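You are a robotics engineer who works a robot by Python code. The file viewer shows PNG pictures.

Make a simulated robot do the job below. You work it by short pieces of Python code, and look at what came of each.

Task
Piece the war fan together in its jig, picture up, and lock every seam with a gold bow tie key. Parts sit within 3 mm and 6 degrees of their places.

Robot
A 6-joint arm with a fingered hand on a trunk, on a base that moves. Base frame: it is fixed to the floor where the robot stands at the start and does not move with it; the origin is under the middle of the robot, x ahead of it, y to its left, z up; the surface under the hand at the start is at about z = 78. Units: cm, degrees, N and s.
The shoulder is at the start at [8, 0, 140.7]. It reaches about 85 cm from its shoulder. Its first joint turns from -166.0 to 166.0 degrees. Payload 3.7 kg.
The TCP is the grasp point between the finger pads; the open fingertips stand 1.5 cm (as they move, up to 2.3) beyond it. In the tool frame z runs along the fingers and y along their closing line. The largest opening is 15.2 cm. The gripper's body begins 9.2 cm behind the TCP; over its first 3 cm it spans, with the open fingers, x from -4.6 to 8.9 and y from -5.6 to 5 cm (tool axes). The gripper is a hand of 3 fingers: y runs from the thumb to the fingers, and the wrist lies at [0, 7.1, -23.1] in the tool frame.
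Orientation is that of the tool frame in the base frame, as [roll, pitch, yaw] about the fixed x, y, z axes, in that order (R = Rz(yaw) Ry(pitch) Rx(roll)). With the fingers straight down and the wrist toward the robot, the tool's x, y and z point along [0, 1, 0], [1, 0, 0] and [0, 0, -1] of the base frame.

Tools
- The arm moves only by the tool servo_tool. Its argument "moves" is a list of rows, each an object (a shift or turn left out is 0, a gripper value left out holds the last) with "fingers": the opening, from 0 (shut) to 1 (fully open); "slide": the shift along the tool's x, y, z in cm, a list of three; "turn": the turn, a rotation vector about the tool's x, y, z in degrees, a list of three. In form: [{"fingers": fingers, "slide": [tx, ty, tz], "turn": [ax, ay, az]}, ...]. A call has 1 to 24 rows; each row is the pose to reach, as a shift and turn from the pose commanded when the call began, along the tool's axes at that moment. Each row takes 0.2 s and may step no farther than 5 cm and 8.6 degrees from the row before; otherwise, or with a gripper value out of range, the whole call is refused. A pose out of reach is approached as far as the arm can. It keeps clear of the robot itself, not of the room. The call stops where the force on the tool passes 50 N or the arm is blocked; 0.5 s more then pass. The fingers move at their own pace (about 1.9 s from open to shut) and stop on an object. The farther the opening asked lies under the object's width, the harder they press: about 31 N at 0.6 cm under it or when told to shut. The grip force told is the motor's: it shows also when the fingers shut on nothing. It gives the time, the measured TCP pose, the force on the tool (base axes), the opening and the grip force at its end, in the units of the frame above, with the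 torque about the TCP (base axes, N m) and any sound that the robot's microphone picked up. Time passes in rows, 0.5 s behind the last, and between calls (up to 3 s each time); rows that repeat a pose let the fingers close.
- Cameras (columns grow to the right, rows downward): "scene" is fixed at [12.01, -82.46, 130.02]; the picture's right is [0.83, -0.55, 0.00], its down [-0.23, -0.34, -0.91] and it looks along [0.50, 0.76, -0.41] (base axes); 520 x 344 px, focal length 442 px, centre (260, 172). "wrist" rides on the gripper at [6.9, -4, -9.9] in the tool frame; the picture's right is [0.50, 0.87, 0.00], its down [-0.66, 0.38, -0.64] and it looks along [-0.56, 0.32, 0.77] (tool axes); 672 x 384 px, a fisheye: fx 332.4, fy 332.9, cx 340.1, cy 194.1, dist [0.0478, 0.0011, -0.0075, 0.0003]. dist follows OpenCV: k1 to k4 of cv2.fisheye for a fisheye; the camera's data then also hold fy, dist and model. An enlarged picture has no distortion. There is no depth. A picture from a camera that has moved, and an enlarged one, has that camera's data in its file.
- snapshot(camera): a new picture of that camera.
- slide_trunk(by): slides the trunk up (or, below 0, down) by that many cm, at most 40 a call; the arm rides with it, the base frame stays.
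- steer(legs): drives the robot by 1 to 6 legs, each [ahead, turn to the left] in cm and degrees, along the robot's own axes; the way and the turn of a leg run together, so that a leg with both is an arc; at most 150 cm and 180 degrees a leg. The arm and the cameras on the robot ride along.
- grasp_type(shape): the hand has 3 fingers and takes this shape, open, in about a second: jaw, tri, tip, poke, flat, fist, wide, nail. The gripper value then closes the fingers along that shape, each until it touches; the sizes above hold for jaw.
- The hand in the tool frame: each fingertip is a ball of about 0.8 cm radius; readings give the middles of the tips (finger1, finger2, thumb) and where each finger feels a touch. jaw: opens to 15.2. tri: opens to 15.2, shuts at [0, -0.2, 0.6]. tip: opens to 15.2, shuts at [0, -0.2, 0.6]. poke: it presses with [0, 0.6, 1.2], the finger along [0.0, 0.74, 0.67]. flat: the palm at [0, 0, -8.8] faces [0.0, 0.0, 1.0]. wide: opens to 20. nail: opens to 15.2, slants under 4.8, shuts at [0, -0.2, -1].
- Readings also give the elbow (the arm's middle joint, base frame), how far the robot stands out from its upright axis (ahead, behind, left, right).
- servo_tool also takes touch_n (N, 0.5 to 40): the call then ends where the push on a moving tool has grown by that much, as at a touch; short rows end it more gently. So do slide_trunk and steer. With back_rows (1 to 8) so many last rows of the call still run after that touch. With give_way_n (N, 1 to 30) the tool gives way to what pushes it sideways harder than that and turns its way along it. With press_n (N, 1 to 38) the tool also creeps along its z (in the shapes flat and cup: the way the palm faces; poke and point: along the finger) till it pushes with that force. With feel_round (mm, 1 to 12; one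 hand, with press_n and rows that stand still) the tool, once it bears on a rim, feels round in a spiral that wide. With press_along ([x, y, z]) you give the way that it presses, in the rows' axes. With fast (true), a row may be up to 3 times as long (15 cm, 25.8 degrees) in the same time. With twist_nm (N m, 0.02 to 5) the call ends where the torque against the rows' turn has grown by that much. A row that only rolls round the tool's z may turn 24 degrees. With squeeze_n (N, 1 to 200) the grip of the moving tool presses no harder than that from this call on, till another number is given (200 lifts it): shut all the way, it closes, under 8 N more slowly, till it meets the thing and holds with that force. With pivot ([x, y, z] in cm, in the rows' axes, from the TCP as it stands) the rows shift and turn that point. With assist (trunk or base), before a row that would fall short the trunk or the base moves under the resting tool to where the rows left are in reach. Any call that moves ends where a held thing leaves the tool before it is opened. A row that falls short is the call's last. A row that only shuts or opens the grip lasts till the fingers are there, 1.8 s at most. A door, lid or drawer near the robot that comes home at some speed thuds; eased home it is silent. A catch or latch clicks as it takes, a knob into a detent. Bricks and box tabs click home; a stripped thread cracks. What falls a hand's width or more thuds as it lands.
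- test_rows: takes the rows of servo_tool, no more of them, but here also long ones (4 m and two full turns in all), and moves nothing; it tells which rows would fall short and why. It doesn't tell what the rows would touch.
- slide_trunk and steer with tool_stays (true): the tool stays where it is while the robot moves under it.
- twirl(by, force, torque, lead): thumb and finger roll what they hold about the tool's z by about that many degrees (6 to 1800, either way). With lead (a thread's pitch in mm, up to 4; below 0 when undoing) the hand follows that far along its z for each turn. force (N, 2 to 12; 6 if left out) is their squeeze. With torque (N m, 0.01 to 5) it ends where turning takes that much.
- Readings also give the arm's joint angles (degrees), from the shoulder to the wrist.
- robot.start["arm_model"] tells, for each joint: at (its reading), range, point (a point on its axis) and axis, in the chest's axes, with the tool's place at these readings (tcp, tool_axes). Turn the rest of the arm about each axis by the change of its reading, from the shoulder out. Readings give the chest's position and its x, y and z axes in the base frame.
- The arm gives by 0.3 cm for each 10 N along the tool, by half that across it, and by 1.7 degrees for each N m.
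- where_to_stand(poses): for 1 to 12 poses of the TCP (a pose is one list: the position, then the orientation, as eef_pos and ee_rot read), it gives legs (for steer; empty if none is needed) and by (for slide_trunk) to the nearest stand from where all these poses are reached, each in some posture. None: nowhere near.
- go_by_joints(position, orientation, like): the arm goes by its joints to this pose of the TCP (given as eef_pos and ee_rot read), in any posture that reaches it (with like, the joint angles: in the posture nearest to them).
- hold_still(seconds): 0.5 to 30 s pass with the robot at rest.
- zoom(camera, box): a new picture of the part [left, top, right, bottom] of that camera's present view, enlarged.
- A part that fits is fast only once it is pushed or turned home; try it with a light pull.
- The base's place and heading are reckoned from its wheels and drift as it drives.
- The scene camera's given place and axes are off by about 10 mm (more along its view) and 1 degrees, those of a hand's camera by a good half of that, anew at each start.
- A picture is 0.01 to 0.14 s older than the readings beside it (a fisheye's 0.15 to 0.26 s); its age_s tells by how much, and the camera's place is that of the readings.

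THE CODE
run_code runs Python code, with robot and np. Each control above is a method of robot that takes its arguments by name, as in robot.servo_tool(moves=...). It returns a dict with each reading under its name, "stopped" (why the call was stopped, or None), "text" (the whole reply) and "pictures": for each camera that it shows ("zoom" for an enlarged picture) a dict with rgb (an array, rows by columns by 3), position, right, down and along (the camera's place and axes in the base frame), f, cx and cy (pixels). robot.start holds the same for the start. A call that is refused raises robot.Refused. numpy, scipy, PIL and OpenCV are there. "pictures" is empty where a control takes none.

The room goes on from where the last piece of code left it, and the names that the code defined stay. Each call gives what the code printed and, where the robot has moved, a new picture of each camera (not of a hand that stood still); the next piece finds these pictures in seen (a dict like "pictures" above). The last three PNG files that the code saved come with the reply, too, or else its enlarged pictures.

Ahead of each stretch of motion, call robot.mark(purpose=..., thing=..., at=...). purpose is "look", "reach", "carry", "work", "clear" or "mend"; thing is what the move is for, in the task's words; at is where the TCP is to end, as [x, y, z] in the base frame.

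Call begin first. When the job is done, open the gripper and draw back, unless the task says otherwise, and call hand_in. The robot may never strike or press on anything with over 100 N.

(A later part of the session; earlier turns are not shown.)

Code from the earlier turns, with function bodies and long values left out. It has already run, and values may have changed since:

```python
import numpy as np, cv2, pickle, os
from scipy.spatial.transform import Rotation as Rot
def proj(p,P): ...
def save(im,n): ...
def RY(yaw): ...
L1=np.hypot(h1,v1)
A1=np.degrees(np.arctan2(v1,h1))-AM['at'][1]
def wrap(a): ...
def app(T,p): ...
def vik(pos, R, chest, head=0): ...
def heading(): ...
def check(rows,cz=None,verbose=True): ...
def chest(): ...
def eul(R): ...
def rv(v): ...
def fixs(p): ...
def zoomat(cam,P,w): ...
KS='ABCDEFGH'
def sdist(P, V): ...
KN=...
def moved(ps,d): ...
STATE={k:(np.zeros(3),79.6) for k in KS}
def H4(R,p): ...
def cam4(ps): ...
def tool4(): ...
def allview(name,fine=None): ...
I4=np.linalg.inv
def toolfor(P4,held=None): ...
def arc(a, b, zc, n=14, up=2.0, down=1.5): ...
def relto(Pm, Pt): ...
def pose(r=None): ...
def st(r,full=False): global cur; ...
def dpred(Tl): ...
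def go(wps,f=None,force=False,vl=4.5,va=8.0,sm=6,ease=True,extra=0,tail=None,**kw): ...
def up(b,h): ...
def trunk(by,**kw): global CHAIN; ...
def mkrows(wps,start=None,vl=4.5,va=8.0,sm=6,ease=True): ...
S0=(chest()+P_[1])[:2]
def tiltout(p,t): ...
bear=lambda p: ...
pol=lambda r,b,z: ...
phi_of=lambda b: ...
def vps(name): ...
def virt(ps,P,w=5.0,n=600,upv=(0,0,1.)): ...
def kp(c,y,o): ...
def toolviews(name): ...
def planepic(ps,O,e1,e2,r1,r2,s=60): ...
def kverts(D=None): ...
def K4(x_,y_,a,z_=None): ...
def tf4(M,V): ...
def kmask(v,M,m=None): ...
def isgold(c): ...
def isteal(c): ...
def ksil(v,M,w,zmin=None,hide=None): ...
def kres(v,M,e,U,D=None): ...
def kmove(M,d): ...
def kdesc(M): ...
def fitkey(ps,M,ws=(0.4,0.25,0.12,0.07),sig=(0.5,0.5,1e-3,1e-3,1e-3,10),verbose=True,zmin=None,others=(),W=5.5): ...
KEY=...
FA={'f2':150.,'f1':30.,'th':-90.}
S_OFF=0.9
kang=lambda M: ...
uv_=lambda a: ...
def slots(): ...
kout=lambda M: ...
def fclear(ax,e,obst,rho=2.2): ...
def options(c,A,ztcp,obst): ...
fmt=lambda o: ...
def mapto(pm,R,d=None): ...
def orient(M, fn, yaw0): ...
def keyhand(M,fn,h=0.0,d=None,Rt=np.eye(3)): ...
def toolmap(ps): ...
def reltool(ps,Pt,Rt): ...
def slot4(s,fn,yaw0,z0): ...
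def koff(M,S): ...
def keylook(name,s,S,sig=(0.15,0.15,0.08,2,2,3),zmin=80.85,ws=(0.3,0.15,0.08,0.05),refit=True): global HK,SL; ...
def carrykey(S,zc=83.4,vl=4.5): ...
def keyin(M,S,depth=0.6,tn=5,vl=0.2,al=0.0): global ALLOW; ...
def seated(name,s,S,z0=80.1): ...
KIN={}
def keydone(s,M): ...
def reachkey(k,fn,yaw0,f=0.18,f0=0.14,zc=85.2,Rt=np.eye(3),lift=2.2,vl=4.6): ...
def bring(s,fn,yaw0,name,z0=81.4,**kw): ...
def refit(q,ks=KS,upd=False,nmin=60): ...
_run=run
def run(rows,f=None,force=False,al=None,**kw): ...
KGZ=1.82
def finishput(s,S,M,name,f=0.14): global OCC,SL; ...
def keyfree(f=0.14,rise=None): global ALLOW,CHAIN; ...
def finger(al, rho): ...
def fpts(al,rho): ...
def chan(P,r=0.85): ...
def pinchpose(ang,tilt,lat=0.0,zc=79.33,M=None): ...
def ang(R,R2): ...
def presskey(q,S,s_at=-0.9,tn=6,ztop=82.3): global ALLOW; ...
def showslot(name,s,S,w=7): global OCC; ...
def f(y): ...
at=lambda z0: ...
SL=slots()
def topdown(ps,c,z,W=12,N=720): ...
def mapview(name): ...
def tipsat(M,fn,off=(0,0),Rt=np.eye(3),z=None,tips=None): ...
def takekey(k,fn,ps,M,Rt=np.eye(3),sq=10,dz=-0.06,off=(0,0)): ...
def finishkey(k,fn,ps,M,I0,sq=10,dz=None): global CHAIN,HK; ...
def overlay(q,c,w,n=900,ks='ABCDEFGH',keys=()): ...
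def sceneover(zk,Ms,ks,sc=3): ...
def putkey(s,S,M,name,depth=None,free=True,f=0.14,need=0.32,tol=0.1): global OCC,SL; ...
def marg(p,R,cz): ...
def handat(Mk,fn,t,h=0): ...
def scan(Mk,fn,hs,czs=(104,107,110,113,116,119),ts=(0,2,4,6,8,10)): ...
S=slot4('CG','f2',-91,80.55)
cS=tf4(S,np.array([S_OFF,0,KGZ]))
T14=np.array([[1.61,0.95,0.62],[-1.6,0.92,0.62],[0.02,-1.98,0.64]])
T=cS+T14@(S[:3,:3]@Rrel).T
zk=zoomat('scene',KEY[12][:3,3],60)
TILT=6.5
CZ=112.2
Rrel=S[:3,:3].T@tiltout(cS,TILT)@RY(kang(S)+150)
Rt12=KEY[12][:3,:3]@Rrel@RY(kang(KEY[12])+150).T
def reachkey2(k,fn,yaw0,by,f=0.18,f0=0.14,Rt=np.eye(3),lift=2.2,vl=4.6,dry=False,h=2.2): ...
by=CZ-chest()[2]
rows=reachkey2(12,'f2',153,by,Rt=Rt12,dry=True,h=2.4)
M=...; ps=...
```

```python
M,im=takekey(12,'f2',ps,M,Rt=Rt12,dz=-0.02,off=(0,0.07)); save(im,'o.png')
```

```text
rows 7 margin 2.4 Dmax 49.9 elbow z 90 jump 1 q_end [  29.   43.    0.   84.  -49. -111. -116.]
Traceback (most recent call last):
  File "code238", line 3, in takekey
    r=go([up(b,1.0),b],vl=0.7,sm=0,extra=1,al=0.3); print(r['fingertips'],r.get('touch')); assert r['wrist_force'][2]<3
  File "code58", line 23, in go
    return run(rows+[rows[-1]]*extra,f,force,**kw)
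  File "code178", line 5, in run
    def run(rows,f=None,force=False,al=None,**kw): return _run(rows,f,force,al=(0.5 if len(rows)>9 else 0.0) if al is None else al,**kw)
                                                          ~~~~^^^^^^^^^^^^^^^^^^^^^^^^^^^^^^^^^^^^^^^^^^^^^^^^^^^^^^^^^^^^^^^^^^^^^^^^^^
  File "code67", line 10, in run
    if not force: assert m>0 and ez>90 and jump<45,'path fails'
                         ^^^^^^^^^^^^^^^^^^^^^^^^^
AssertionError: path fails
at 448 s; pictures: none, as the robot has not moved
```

```python
def run(rows,f=None,force=False,al=None,**kw):
    m,ez,jump=check(rows,verbose=False)
    if not force: assert m>0 and ez>88.5 and jump<45,'path fails %.1f %.1f %.1f'%(m,ez,jump)
    return _run(rows,f,True,al=(0.5 if len(rows)>9 else 0.0) if al is None else al,**kw)
M,im=takekey(12,'f2',ps,M,Rt=Rt12,dz=-0.02,off=(0,0.07)); save(im,'o.png')
```

```text
rows 7 margin 2.4 Dmax 49.9 elbow z 90 jump 1 q_end [  29.   43.    0.   84.  -49. -111. -116.]
t 449.2 pos [ 55.05 -32.79  80.29] rot [-174.7    3.8  153.8] F [0.2, -0.1, 2.4] w 2.65 gf 0.1 cz 112.26 
  err [-0.01 -0.07 -0.18] [-0.1  0.2 -0.3] | chain [ 0.19 -0.05 -0.12] [-0.1  0.2 -0.2] [29.1, 43.3, 0.0, 83.1, -49.1, -110.5, -116.0]
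[[1.98, 1.14, 0.64], [-1.94, 1.12, 0.7], [0.02, -2.17, 0.62]] [[1.5, 1.52, 1.56], None, None]
key [ 53.67 -33.04  78.43] ang 3.7 lean [ 0. -0.] d [-0.03 -0.04 -0.12  0.    0.   -0.07] n 101 med 0.004
hand in key [0.93 0.04 1.72]
t 450.9 pos [ 55.11 -32.72  80.4 ] rot [-174.7    3.9  153.7] F [0.19, 0.0, -0.2] w 0.91 gf 7.5 cz 112.25 
[[1.08, 0.7, 0.73], [-1.04, 0.6, 0.65], [0.02, -1.41, 0.62]] [[0.67, 0.27, 0.71], [-0.53, 0.31, 0.58], [0.23, -0.81, 0.55]]
key [ 53.78 -33.05  78.45] ang 4.2 lean [0.  0.6] d [ 0.11  0.    0.02 -0.58  0.05  0.5 ] n 53 med 0.010
hand in key [0.88 0.11 1.81] contacts at [np.float64(1.1), np.float64(1.23), np.float64(1.26)]
at 451 s; pictures: scene, wrist, o.png
```

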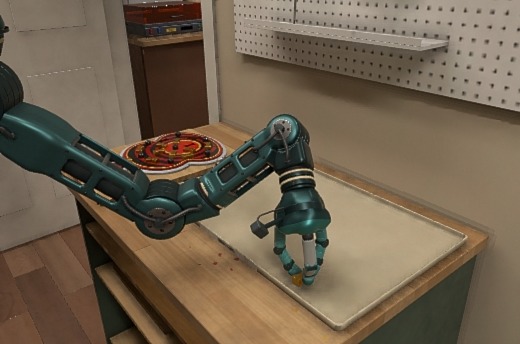

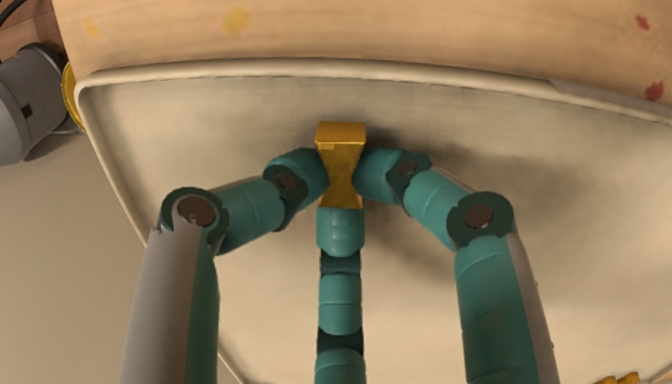

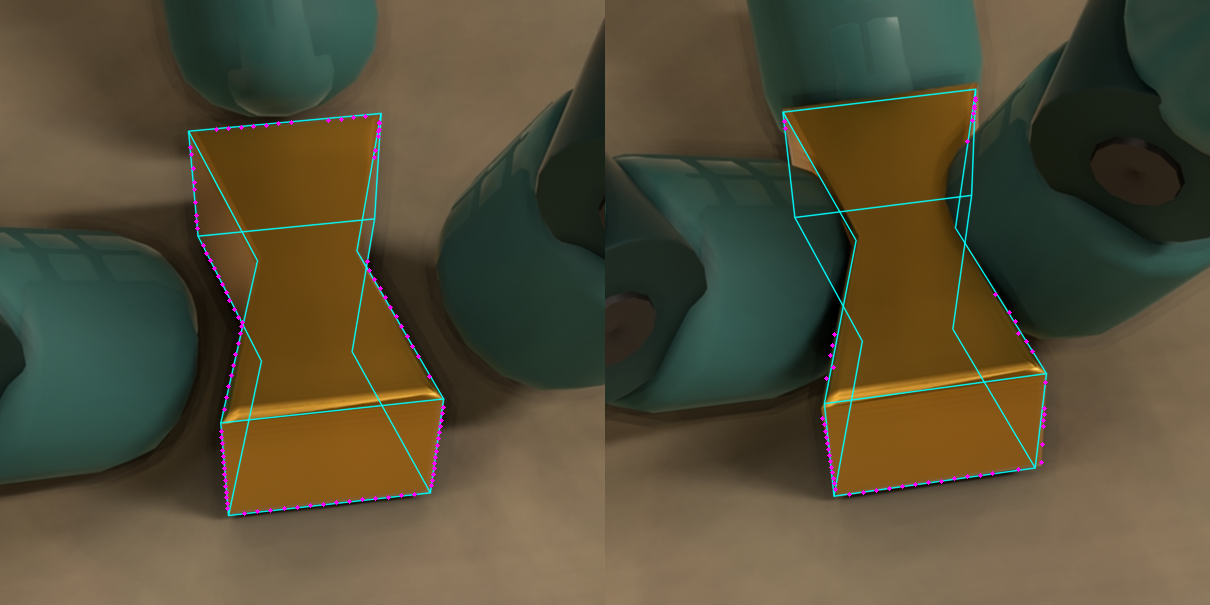

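```python
ps=mapview('k12c')
for sg in (3,):
    M2,I=fitkey(ps,M,ws=(0.15,0.1,0.06),sig=(0.3,0.3,0.08,sg,sg,3)); M2,I=fitkey(ps,M2,ws=(0.1,0.06),sig=(0.3,0.3,0.08,sg,sg,3))
save(I['im'],'o.png'); HK=I4(cam4(ps))@M2
S=slot4('CG','f2',-91,80.6); b=toolfor(S,HK); print(b[0],eul(b[1]),np.degrees(np.arccos(-b[1][2,2])))
for cz in (107,109,112.25): print(cz,marg(*b,cz)[:3],marg(*up(b,1),cz)[0])
```

```text
key [ 53.74 -33.08  78.5 ] ang 3.9 lean [1.  2.3] d [-0.02  0.01  0.05 -1.71  0.91 -0.21] n 57 med 0.006
key [ 53.72 -33.09  78.54] ang 3.9 lean [0.6 2.6] d [-0.02  0.    0.04 -0.32 -0.37 -0.07] n 55 med 0.005
[68.95988553 40.17658945 82.52295514] [-177.258, 3.172, -91.687] 4.191557728791315
107 (np.float64(0.15949909530913686), np.float64(102.82522466965789), np.float64(60.38838160979378)) 0.26934857187121963
109 (np.float64(-0.3081898341285694), np.float64(104.17653239393942), np.float64(60.481919395681324)) -0.03306637777331645
112.25 (np.float64(-1.7693395076110718), np.float64(108.25444733292524), np.float64(60.774149330377824)) -1.2277975436013477
at 451 s; pictures: o.png
```

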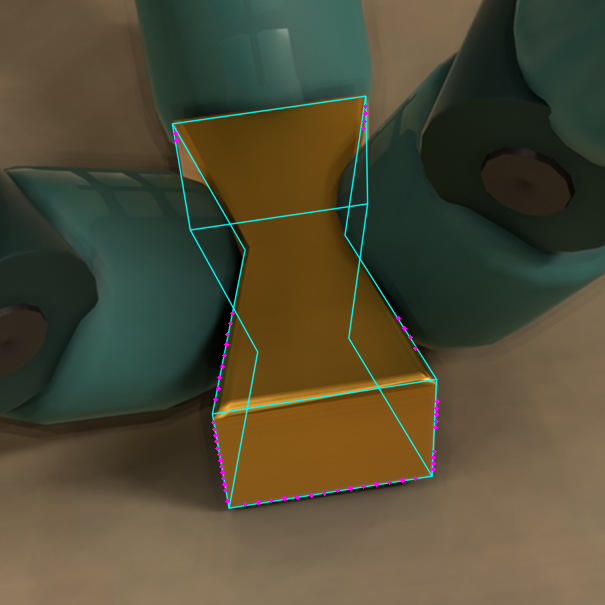

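```python
def tilted(S,t):
    c=S[:3,3]; return H4(tiltout(c,t)@S[:3,:3],c)
S=slot4('CG','f2',-91,81.45); St=tilted(S,1.4); by=-5.5
b=up(toolfor(St,HK),-by); a=pose()
rows=mkrows([up(a,2.0)],vl=1.0,ease=False); w=arc(rows[-1],b,85.5,up=0.8,down=0)
s_=np.r_[0,np.cumsum(np.linalg.norm(np.diff([p[:2] for p,_ in w],axis=0),axis=1))]; z0=w[0][0][2]
w=[(np.r_[p[:2],np.interp(u/s_[-1],[0,0.1,0.55,0.9,1],[z0,85,85.8,b[0][2],b[0][2]])],R) for (p,R),u in zip(w,s_)]
rows+=mkrows(w,start=rows[-1],vl=4.1,va=8); m_,ez_,j_=check(rows); print([round(marg(*r,112.25)[0],1) for r in rows]); print([r[0].round(0).tolist() for r in rows])
```

```text
rows 25 margin 1.8 Dmax 59.8 elbow z 90 jump 4 q_end [ -41.   74.    0.   34.  -27.  -73. -137.]
[np.float64(3.3), np.float64(2.4), np.float64(1.8), np.float64(2.4), np.float64(3.2), np.float64(4.7), np.float64(6.6), np.float64(8.5), np.float64(10.4), np.float64(12.4), np.float64(14.4), np.float64(16.4), np.float64(18.3), np.float64(20.4), np.float64(22.3), np.float64(23.2), np.float64(20.7), np.float64(18.0), np.float64(15.5), np.float64(12.9), np.float64(10.2), np.float64(7.5), np.float64(5.3), np.float64(3.9), np.float64(3.2)]
[[55.0, -33.0, 81.0], [55.0, -33.0, 82.0], [55.0, -32.0, 83.0], [57.0, -31.0, 84.0], [59.0, -29.0, 84.0], [62.0, -26.0, 85.0], [64.0, -23.0, 85.0], [67.0, -20.0, 85.0], [69.0, -16.0, 85.0], [71.0, -13.0, 85.0], [72.0, -9.0, 85.0], [73.0, -5.0, 86.0], [74.0, -1.0, 86.0], [75.0, 3.0, 86.0], [76.0, 7.0, 86.0], [76.0, 11.0, 86.0], [76.0, 15.0, 87.0], [75.0, 19.0, 87.0], [75.0, 23.0, 88.0], [74.0, 27.0, 88.0], [73.0, 31.0, 89.0], [71.0, 35.0, 89.0], [70.0, 37.0, 89.0], [69.0, 39.0, 89.0], [69.0, 40.0, 89.0]]
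at 451 s; pictures: none, as the robot has not moved
```

```python
rows=mkrows([up(a,2.0)],vl=1.0,ease=False); rows+=mkrows(w,start=rows[-1],vl=4.3,va=8); print(len(rows))
robot.mark(purpose='carry',thing='gold bow tie key',at=(toolfor(St,HK)[0]-[0,0,0.9]).round(1).tolist())
r=run(rows); print(r['fingertips'],r.get('touch')); assert r['grip_force']>4 and r.get('touch')
trunk(by); q,M,im=keylook('CGd','CG',S,sig=(0.15,0.15,0.08,3,3,3)); OCC=[(kout(M),M[2,3]+1.6)]; refit(q,'CG'); save(im,'o.png')
zk=zoomat('scene',np.r_[SL['CG'][0],81.8],36); save(sceneover(zk,[M],'CG',2),'s.png')
```

```text
24
rows 24 margin 1.8 Dmax 59.8 elbow z 90 jump 4 q_end [ -41.   74.    0.   34.  -27.  -73. -137.]
t 456.2 pos [69.04 40.21 89.13] rot [-176.     4.2  -91.1] F [0.1, -0.4, 0.5] w 0.94 gf 7.5 cz 112.25 
  err [0.11 0.06 0.26] [ 0.2 -0.2  0.5] | chain [0.42 0.05 0.08] [ 0.1 -0.1  0.3] [-40.4, 74.5, 0.0, 34.2, -26.2, -72.8, -137.1]
[[1.13, 0.58, 0.59], [-1.04, 0.6, 0.65], [0.02, -1.41, 0.62]] [[0.74, 0.21, 0.64], [-0.47, 0.34, 0.61], [0.15, -0.77, 0.63]]
t 457.5 pos [69.12 40.18 83.58] rot [-176.     4.1  -91.3] F [0.4, 0.0, 0.2] w 0.94 gf 7.2 cz 106.85 
key [69.89 39.57 81.75] ang 119.0 lean [-0.7 -2. ] d [ 0.03  0.03 -0.03  0.95  0.7  -0.07] n 40 med 0.006
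reg [ 0.09  0.07  0.12  0.08 -0.18 -0.01] along -0.01 across -0.38 bottom over top 0.78 turn 0.2 lean [-1.4  1.6] | hand in key [0.92 0.13 1.75]
C [ 0.   -0.    0.02] 182 | G [-0.    0.    0.01] 107 |
at 457 s; pictures: scene, wrist, o.png, s.png
```

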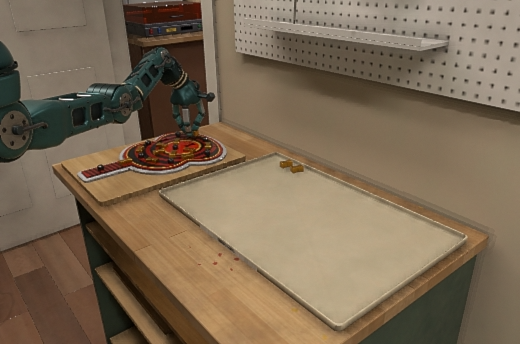

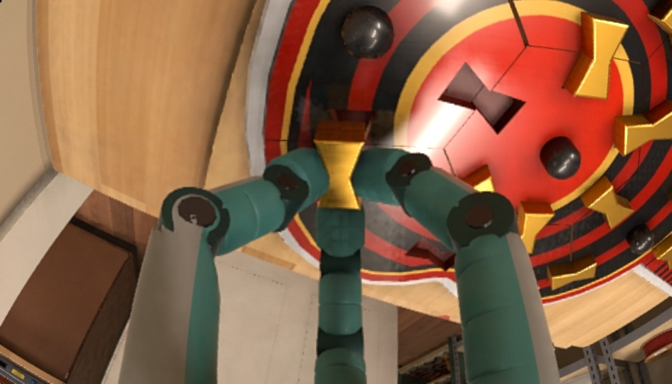

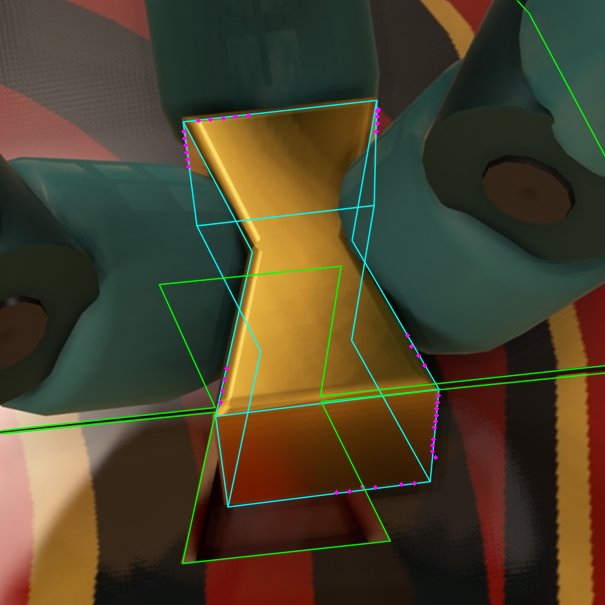

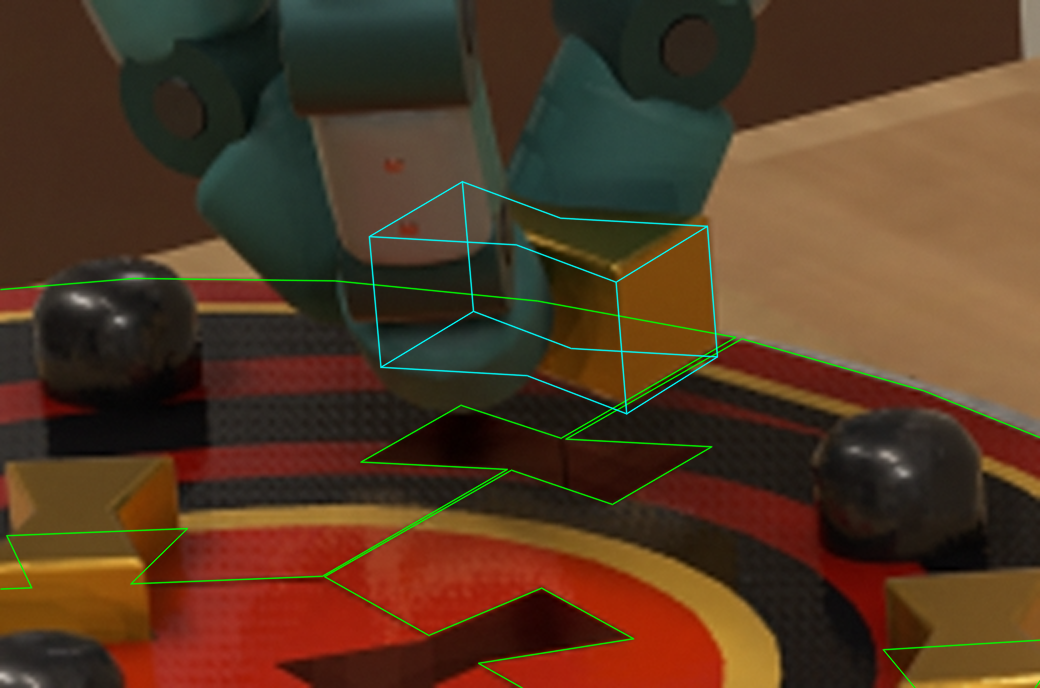

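```python
St=tilted(S,1.0); tg=relto(M,H4(St[:3,:3],np.r_[S[:2,3],81.15])); print(marg(*tg,chest()[2])[:3],eul(tg[1]))
robot.mark(purpose='work',thing='gold bow tie key',at=(tg[0]-[0,0,0.5]).round(1).tolist())
r=go([tg],vl=0.25,extra=1,al=0.2); print(r['fingertips'],r.get('touch'))
q,M,im=keylook('CGd2','CG',S); save(im,'o.png')
zk=zoomat('scene',np.r_[SL['CG'][0],81.8],36); save(sceneover(zk,[M],'CG',2),'s.png')
```

```text
(np.float64(2.9570484439847533), np.float64(100.90766989199301), np.float64(59.82887174005866)) [-175.916, 2.769, -91.52]
rows 4 margin 3.0 Dmax 59.8 elbow z 101 jump 0 q_end [ -41.   74.    0.   33.  -28.  -73. -137.]
t 458.8 pos [68.85 40.01 82.79] rot [-175.8    2.9  -91.7] F [-0.4, -0.6, -0.1] w 0.91 gf 9.5 cz 106.84 
  err [ 0.07 -0.04 -0.18] [ 0.2 -0.1 -0.2] | chain [ 0.48 -0.06 -0.23] [ 0.2 -0.2 -0.1] [-40.8, 73.7, 0.0, 34.0, -27.7, -72.8, -136.4]
[[1.13, 0.58, 0.59], [-1.04, 0.6, 0.65], [0.0, -1.34, 0.62]] [[0.68, 0.18, 0.71], [-0.52, 0.32, 0.62], [0.08, -0.82, 0.63]]
key [69.58 39.26 80.95] ang 118.4 lean [-0.6 -0.9] d [-0.   -0.   -0.    0.17  0.26 -0.06] n 38 med 0.005
reg [ 0.03 -0.07  0.06  0.06 -0.07 -0.15] along -0.14 across 0.04 bottom over top -0.02 turn -0.4 lean [-0.5  1. ] | hand in key [0.92 0.13 1.75]
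at 459 s; pictures: scene, wrist, o.png, s.png
```

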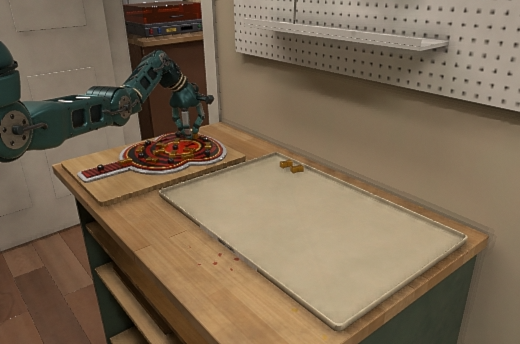

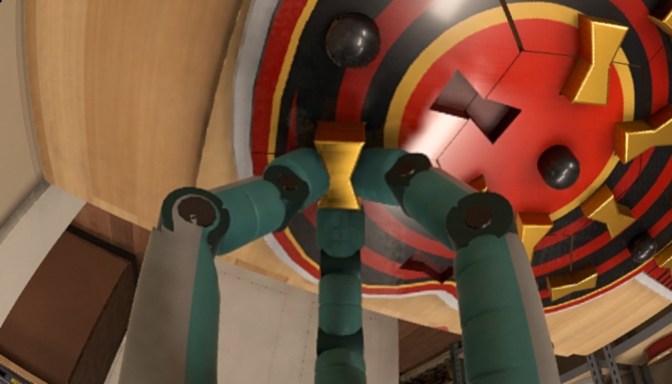

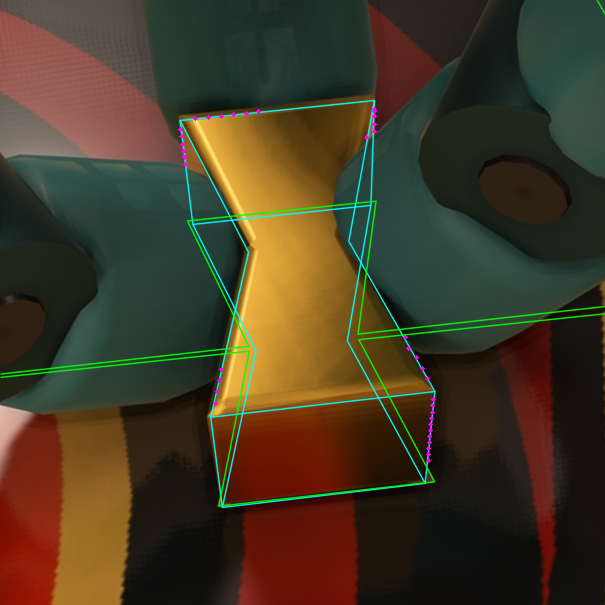

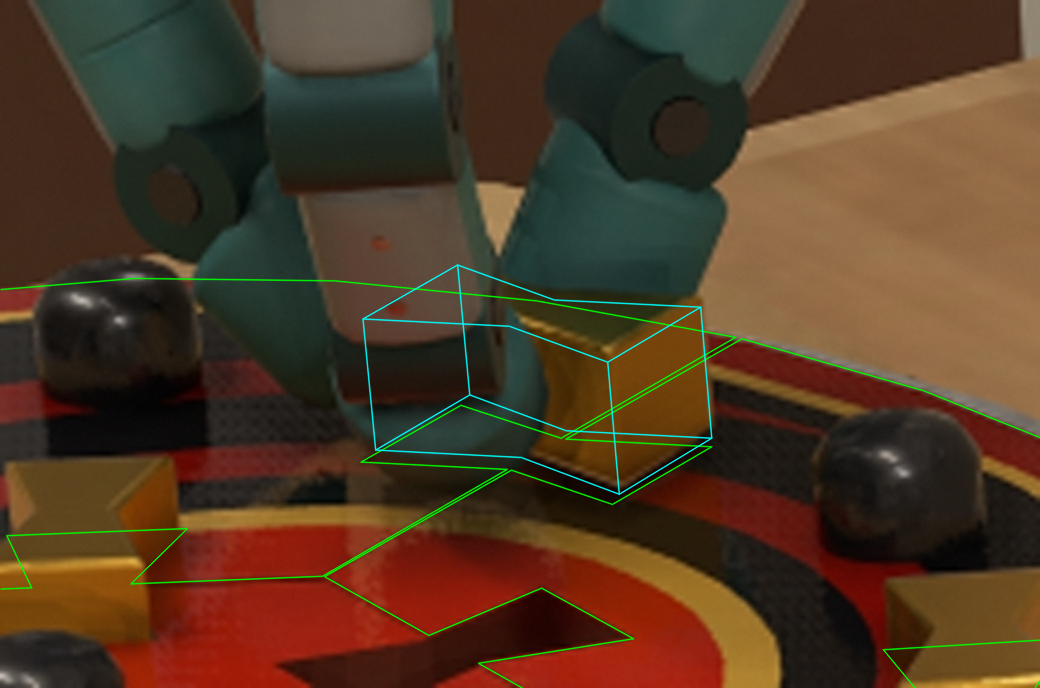

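```python
Mz=H4(M[:3,:3],M[:3,3]+[0,0,0.08]); at=lambda z0:relto(Mz,H4(St[:3,:3],np.r_[S[:2,3],z0]))
ALLOW=True; r=go([at(81.0),at(80.58)],vl=0.14,sm=0,ease=False,extra=1,touch_n=4,al=0.1); ALLOW=False; print(r['fingertips'],r.get('touch'))
q,M,im=keylook('CGe','CG',S); save(im,'o.png')
zk=zoomat('scene',np.r_[SL['CG'][0],81.8],36); save(sceneover(zk,[M],'CG',2),'s.png')
```

```text
rows 6 margin 2.9 Dmax 59.8 elbow z 101 jump 0 q_end [ -41.   74.    0.   33.  -28.  -72. -136.]
t 460.5 pos [68.84 40.2  82.51] rot [-175.6    2.4  -91.3] F [0.3, -0.1, 2.3] w 0.95 gf 10.2 cz 106.85 
  err [0.04 0.04 0.18] [-0.3  0.  -0.1] | chain [ 0.47 -0.01 -0.03] [-0.1 -0.1 -0.1] [-41.1, 74.6, 0.0, 31.2, -28.4, -71.3, -135.8]
[[1.13, 0.58, 0.59], [-1.04, 0.6, 0.65], [0.0, -1.34, 0.62]] [[0.69, 0.32, 0.8], [-0.45, 0.3, 0.64], [0.16, -0.78, 0.62]]
key [69.53 39.48 80.63] ang 118.9 lean [-0.3 -0.4] d [ 0.01 -0.01  0.   -0.06  0.04 -0.01] n 37 med 0.004
reg [ 0.06 -0.01 -0.05  0.22  0.35  0.05] along 0.09 across -0.02 bottom over top -0.34 turn 0.1 lean [-0.2  0.5] | hand in key [0.94 0.13 1.75]
at 460 s; pictures: scene, wrist, o.png, s.png
```

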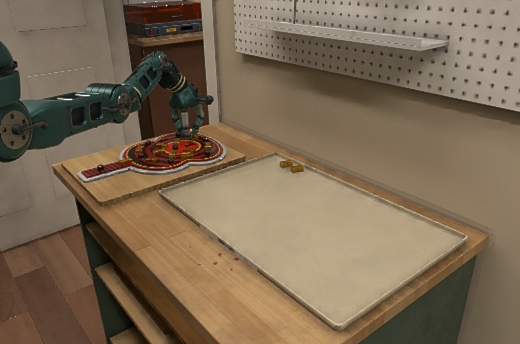

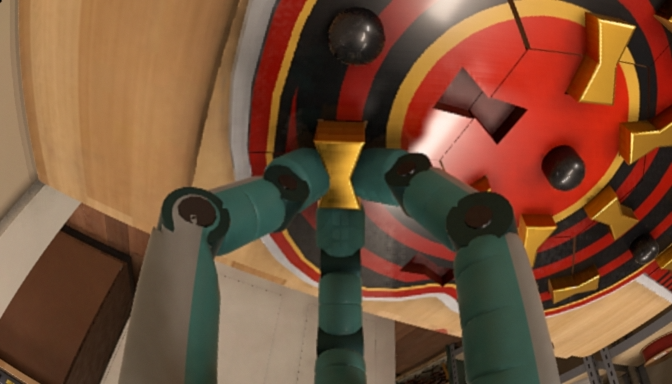

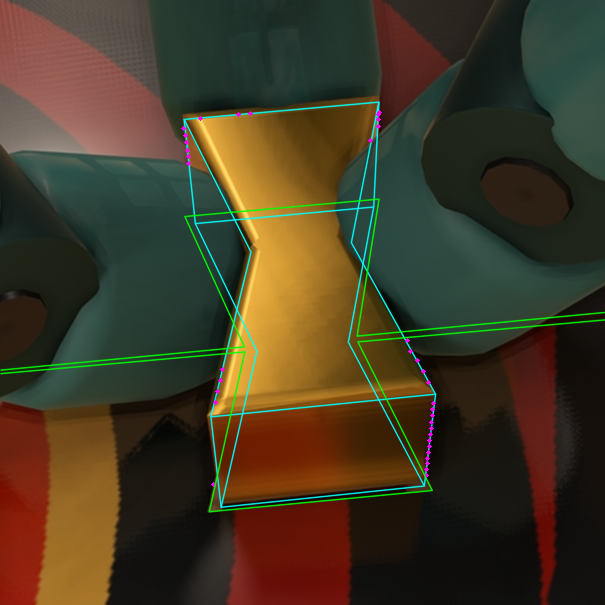

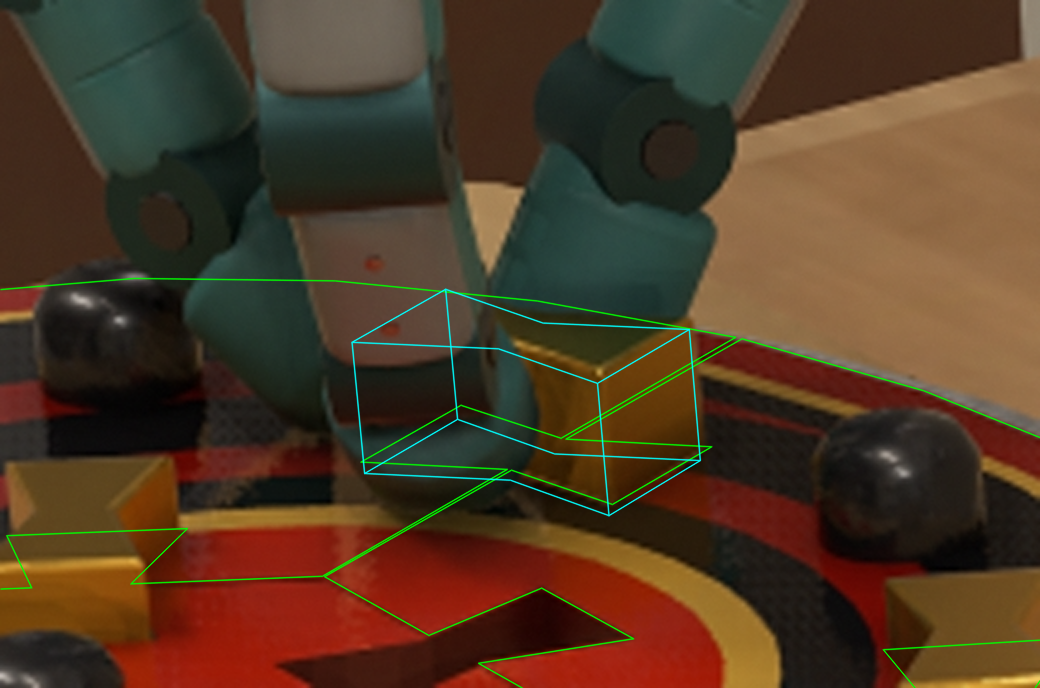

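```python
keyfree(0.165,rise=0.35); q,M,im2=seated('CGf','CG',S); save(im2,'o.png'); OCC=[(kout(M),81.7)]; refit(q)
zk=zoomat('scene',np.r_[SL['CG'][0],81.8],36); save(sceneover(zk,[M],'CG',2),'s.png')
if M[2,3]<80.2: keydone('CG',M); print(list(KIN))
```

```text
t 461.4 pos [68.86 40.18 82.67] rot [-175.6    2.3  -91.3] F [0.0, -0.3, -0.1] w 1.95 gf 0.0 cz 106.84 
rise 0.35 [[1.62, 0.89, 0.63], [-1.54, 0.84, 0.55], [0.03, -1.88, 0.57]] None
key [69.56 39.4  80.6 ] ang 118.5 lean [0.5 0.4] d [ 0.02  0.02  0.5  -0.37  0.5  -0.25] n 39 med 0.005
along 0.01 across -0.01 bottom over top -0.37 turn -0.3 lean [ 0.1 -0.6]
A [-0.01  0.03  0.04] 24 | B [-0.    0.01  0.07] 72 | C [ 0.   -0.01 -0.  ] 165 | D [0. 0. 0.] 0 | E [0.05 0.02 0.24] 19 | F [ 0.02 -0.    0.05] 25 | G [-0.  0.  0.] 112 | H [ 0.01 -0.01 -0.22] 101 |
at 461 s; pictures: scene, wrist, o.png, s.png
```

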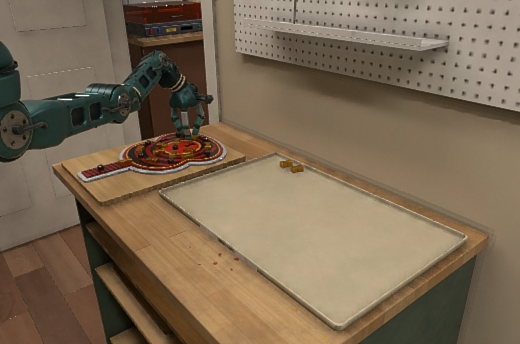

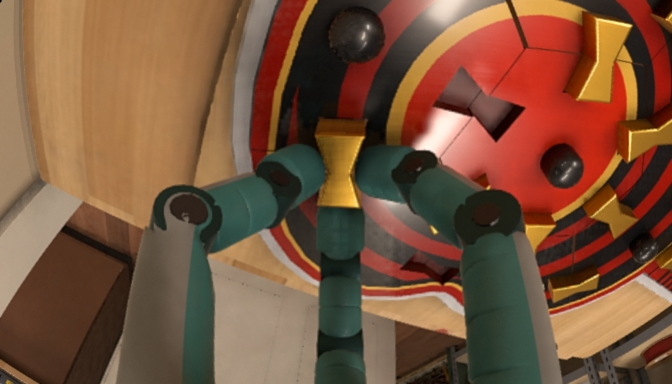

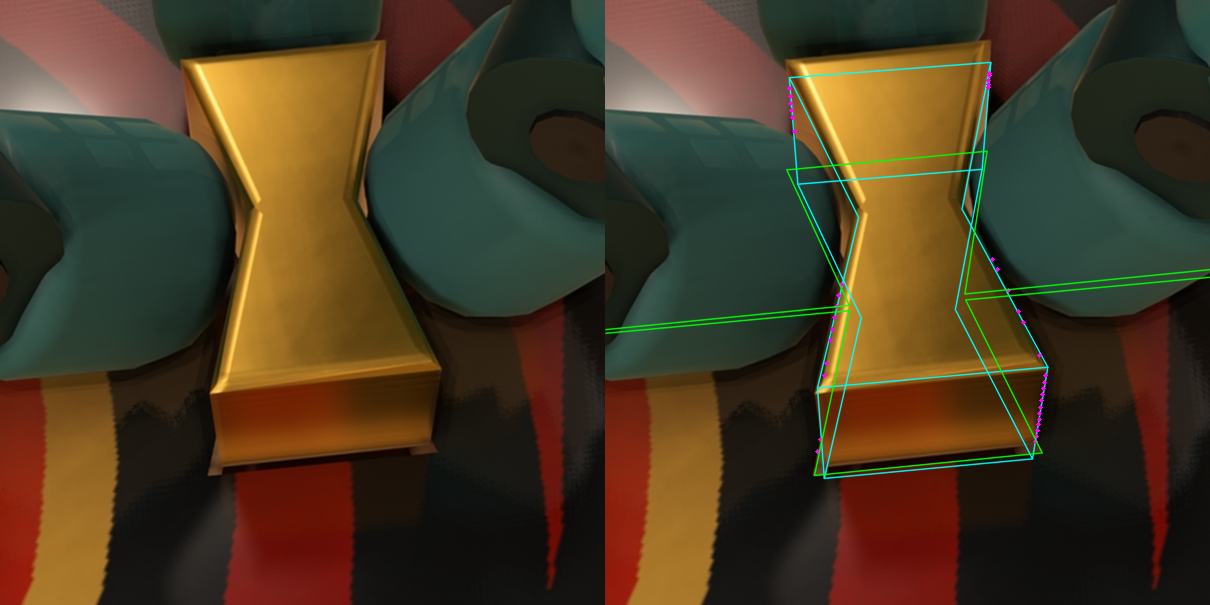

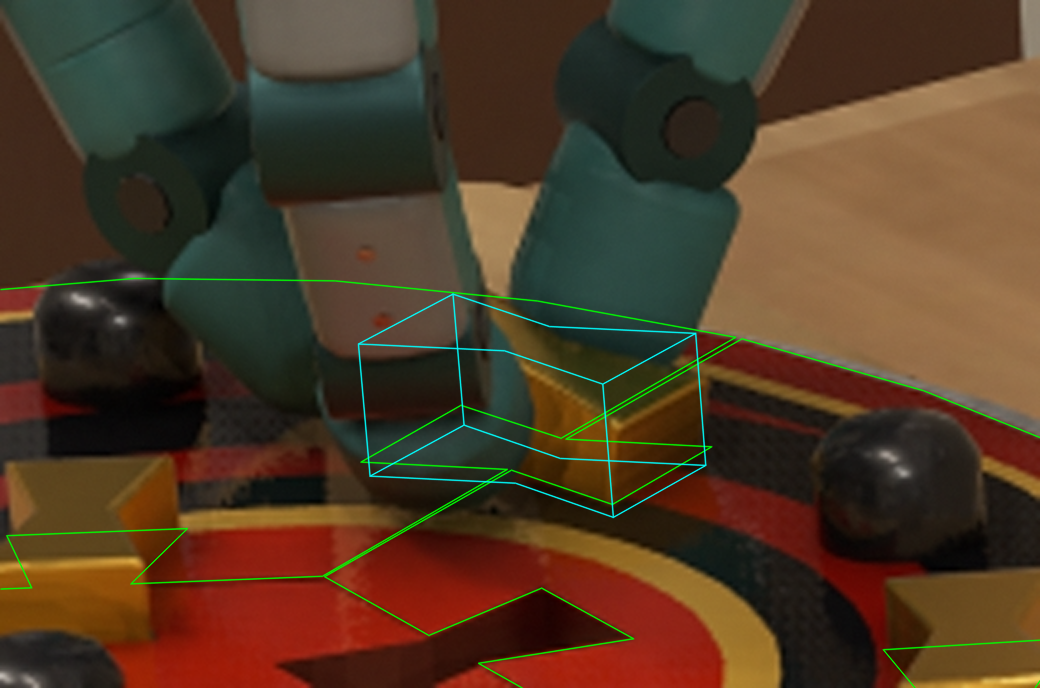

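```python
Mi=H4(S[:3,:3]@rv([0,-13,0]),np.r_[S[:2,3],80.55]); Mi[:3,3]+=S[:3,:3]@[0.2,0,0]
M,I=fitkey(q,Mi,ws=(0.3,0.15,0.07),sig=(0.2,0.2,0.3,5,5,2),zmin=80.85); print(koff(M,S))
save(I['im'],'o.png'); save(sceneover(zk,[M],'CG',2),'s.png')
D=I4(S); V=tf4(M,kverts()); print(np.c_[tf4(D,V)[:,:2],V[:,2]].round(2)); print(tf4(I4(S),toolmap(q)[:3,3]),toolmap(q)[:3,3])
```

```text
key [69.51 39.53 80.75] ang 118.7 lean [ 3. -6.] d [-0.01  0.08  0.22 -5.39 -3.2  -0.11] n 56 med 0.005
along 0.14 across -0.03 bottom over top -0.22 turn -0.1 lean [-6.7  0.2]
[[-1.450e+00 -9.300e-01  8.057e+01]
 [ 1.400e-01 -4.700e-01  8.075e+01]
 [ 1.730e+00 -9.400e-01  8.094e+01]
 [ 1.740e+00  8.700e-01  8.093e+01]
 [ 1.400e-01  4.100e-01  8.075e+01]
 [-1.450e+00  8.800e-01  8.056e+01]
 [-1.630e+00 -9.300e-01  8.209e+01]
 [-4.000e-02 -4.600e-01  8.228e+01]
 [ 1.550e+00 -9.300e-01  8.247e+01]
 [ 1.560e+00  8.800e-01  8.246e+01]
 [-4.000e-02  4.100e-01  8.228e+01]
 [-1.630e+00  8.800e-01  8.209e+01]]
[1.01523412 0.12219011 1.10498733] [68.95480811 40.22408669 82.55498733]
at 461 s; pictures: o.png, s.png
```

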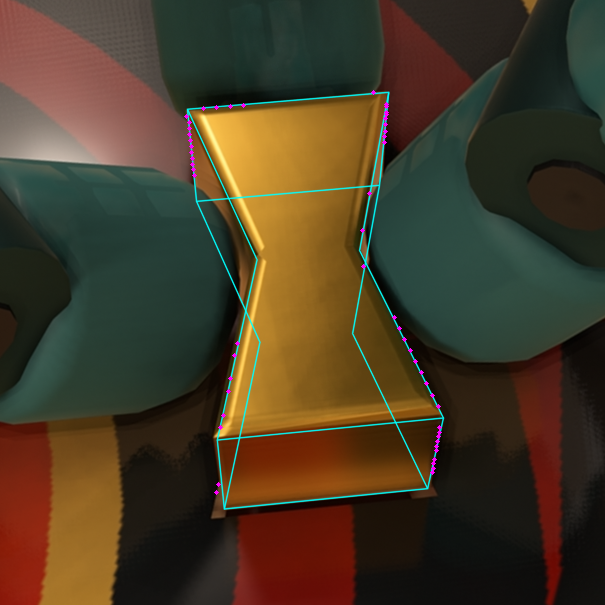

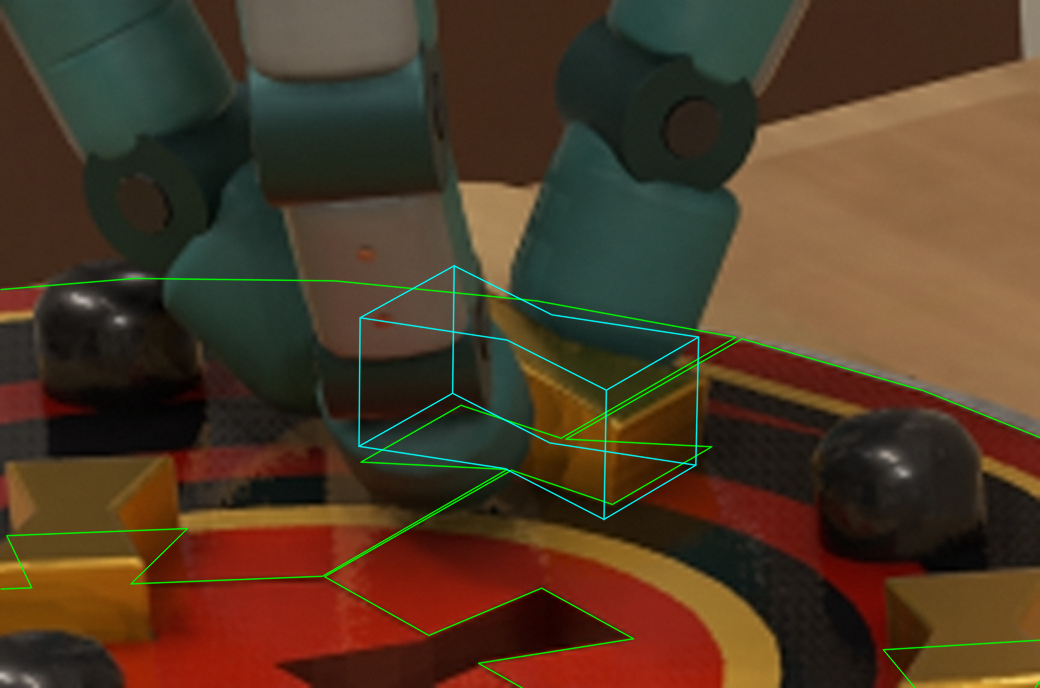

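```python
def presskey2(q,S,s_at=0.85,tn=6,ztop=82.45,zend=83.0,fo=0.165):
    global ALLOW
    G=toolmap(q); a=pose(); c=tf4(S,np.array([s_at,0,0]))[:2]-(G[:3,:3]@[0,0,1.2])[:2]
    at=lambda z_:(a[0]+np.r_[c,z_]-G[:3,3],a[1]); zh=ztop+2.05
    A1_,A2_,A3_=at(zh),at(zh-0.25),at(zend); print([round(marg(*p_,chest()[2])[0],1) for p_ in (A1_,A3_)],A1_[0]-a[0])
    rows=mkrows([up(a,zh-G[2,3])],vl=0.9,ease=False); n0=len(rows); rows+=[A1_,A1_,A2_]
    robot.mark(purpose='mend',thing='gold bow tie key',at=A3_[0].round(1).tolist())
    run(rows,[fo]*n0+[0.0]*3,al=0.0); print(cur['fingertips'],cur.get('touch'))
    ALLOW=True; r=go([A3_],vl=0.2,ease=False,extra=1,touch_n=tn); ALLOW=False; print(r['fingertips'],r.get('touch'),r.get('sound'))
presskey2(q,S)
q,M,im2=seated('CGg','CG',S); save(im2,'o.png'); print(toolmap(q)[:3,3])
zk=zoomat('scene',np.r_[SL['CG'][0],81.8],36); save(sceneover(zk,[H4(S[:3,:3],np.r_[S[:2,3],80.1])],'CG',2),'s.png')
```

```text
[np.float64(2.4), np.float64(2.3)] [ 0.09192374 -0.1335271   1.94501267]
rows 6 margin 2.2 Dmax 60.0 elbow z 102 jump 1 q_end [ -41.   76.    0.   32.  -28.  -73. -137.]
t 463.1 pos [68.97 39.99 84.4 ] rot [-175.6    2.2  -91.3] F [0.4, -0.1, -0.2] w 0.02 gf 2.2 cz 106.84 
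  err [ 0.02 -0.06  0.04] [-0.  0.  0.] | chain [ 0.53 -0.07 -0.18] [-0.2 -0.1 -0.1] [-40.9, 76.1, 0.0, 32.0, -28.0, -73.3, -137.2]
[[0.67, 0.41, 0.64], [-0.78, 0.48, 0.65], [0.04, -0.79, 0.89]] None
rows 8 margin 2.3 Dmax 60.0 elbow z 101 jump 0 q_end [ -41.   75.    0.   32.  -28.  -72. -136.]
t 464.8 pos [68.9  40.08 83.38] rot [-175.5    2.3  -91.3] F [-0.3, 0.5, 4.5] w 0.02 gf 9.9 cz 106.85 
  err [-0.05  0.03  0.26] [ 0.1 -0.1  0.1] | chain [ 0.49 -0.04  0.08] [-0.2 -0.2 -0. ] [-41.0, 75.0, 0.0, 32.1, -28.2, -72.3, -136.6]
[[0.59, 0.28, 0.72], [-0.7, 0.32, 0.58], [-0.04, -0.63, 0.61]] None None
key [69.53 39.38 80.18] ang 118.0 lean [ 0.2 -0. ] d [-0.02 -0.01  0.08  0.02  0.2  -0.74] n 29 med 0.003
along 0.00 across 0.03 bottom over top -0.79 turn -0.7 lean [-0.1 -0.2]
[69.04017108 40.03492523 83.28717166]
at 465 s; pictures: scene, wrist, o.png, s.png
```

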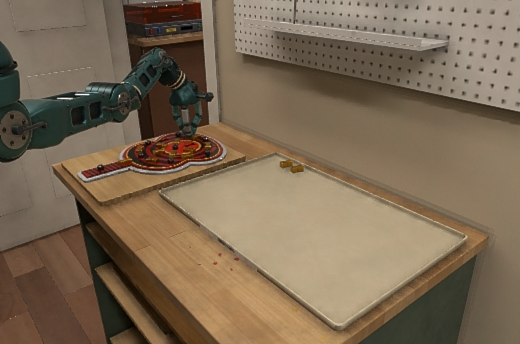

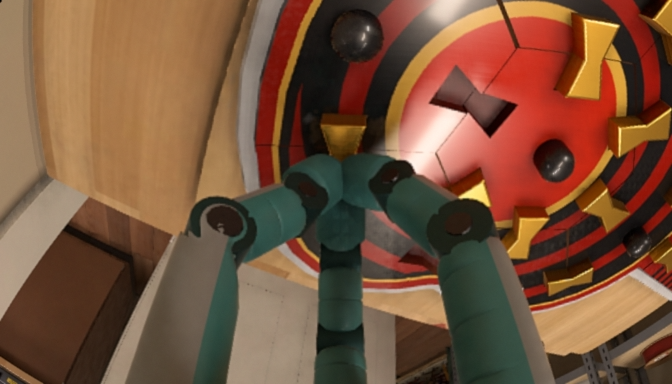

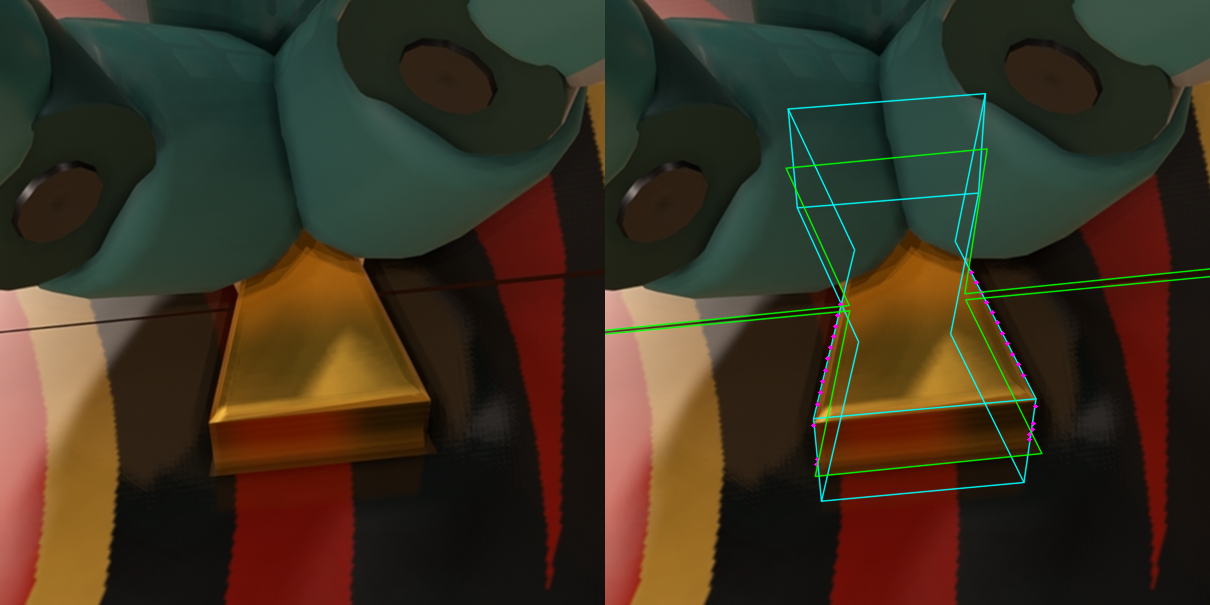

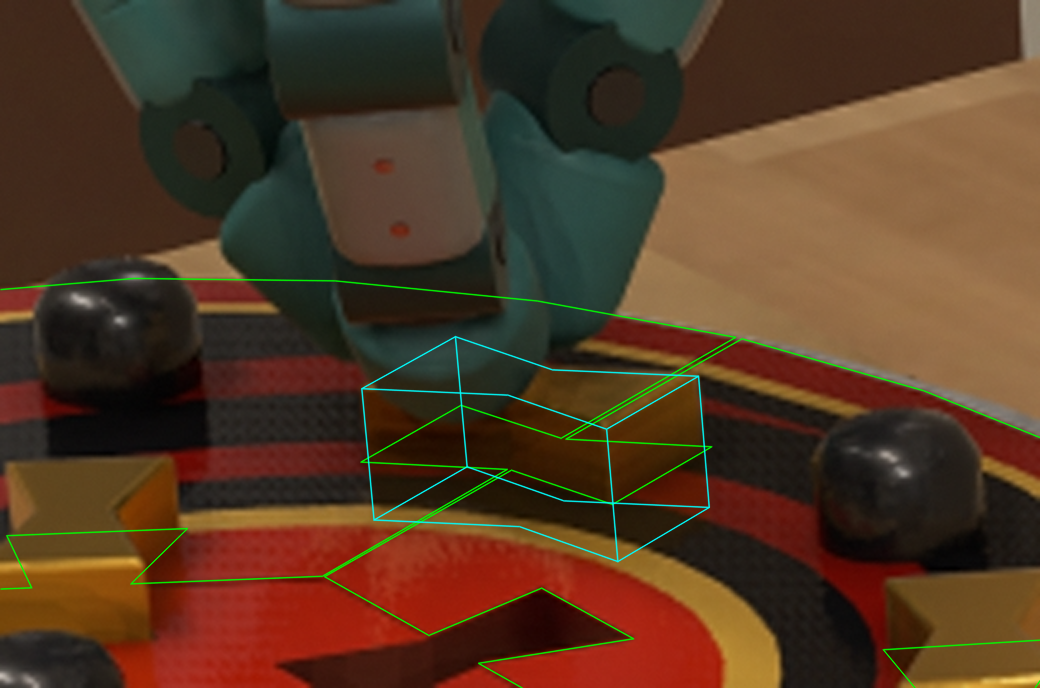

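```python
keydone('CG',H4(M[:3,:3],np.r_[M[:2,3],80.1]))
sc_=fixs(robot.snapshot(camera='scene')['pictures']['scene'])
def bp(p,uv,z):
    d=p['along']+p['right']*(uv[0]-p['cx'])/p['f']+p['down']*(uv[1]-p['cy'])/p['f']; return p['position']+d*(z-p['position'][2])/d[2]
for uv in [(488,236),(222,122),(330,168)]: print(bp(sc_,uv,78.0).round(1))
for uv in [(466,238),(278,154)]: print(bp(sc_,uv,79.6).round(1))
zk=zoomat('scene',np.array([82.6,5.7,79.2]),70); im=sceneover(zk,[KEY[1],KEY[2]],'',2)
T18=np.array([[1.95,1.12,0.62],[-1.92,1.12,0.66],[0.02,-2.2,0.6]])
for k in (1,2):
    KEY[k]=orient(KEY[k],'th',-96); T=tipsat(KEY[k],'th',tips=T18); print(T.round(1).tolist(),(sdist(T[:,:2],kout(KEY[3-k]))-0.8).round(1))
    for t in T: cv2.polylines(im,[(proj(zk,np.c_[t[0]+0.8*np.cos(np.linspace(0,6.28,20)),t[1]+0.8*np.sin(np.linspace(0,6.28,20)),np.full(20,79.6)])*2).astype(np.int32)],True,(255,0,255),1)
save(im,'s.png')
```

```text
[ 95.  -44.5  78. ]
[89.5 55.1 78. ]
[92.7  0.7 78. ]
[ 88.3 -43.4  79.6]
[85.  14.8 79.6]
[[82.1, 6.1, 79.8], [82.5, 9.9, 79.7], [85.6, 7.7, 79.8]] [0.7 4.5 3. ]
[[82.1, 1.6, 79.8], [83.0, 5.4, 79.7], [85.8, 2.7, 79.8]] [4.8 1.  3.7]
at 465 s; pictures: s.png
```

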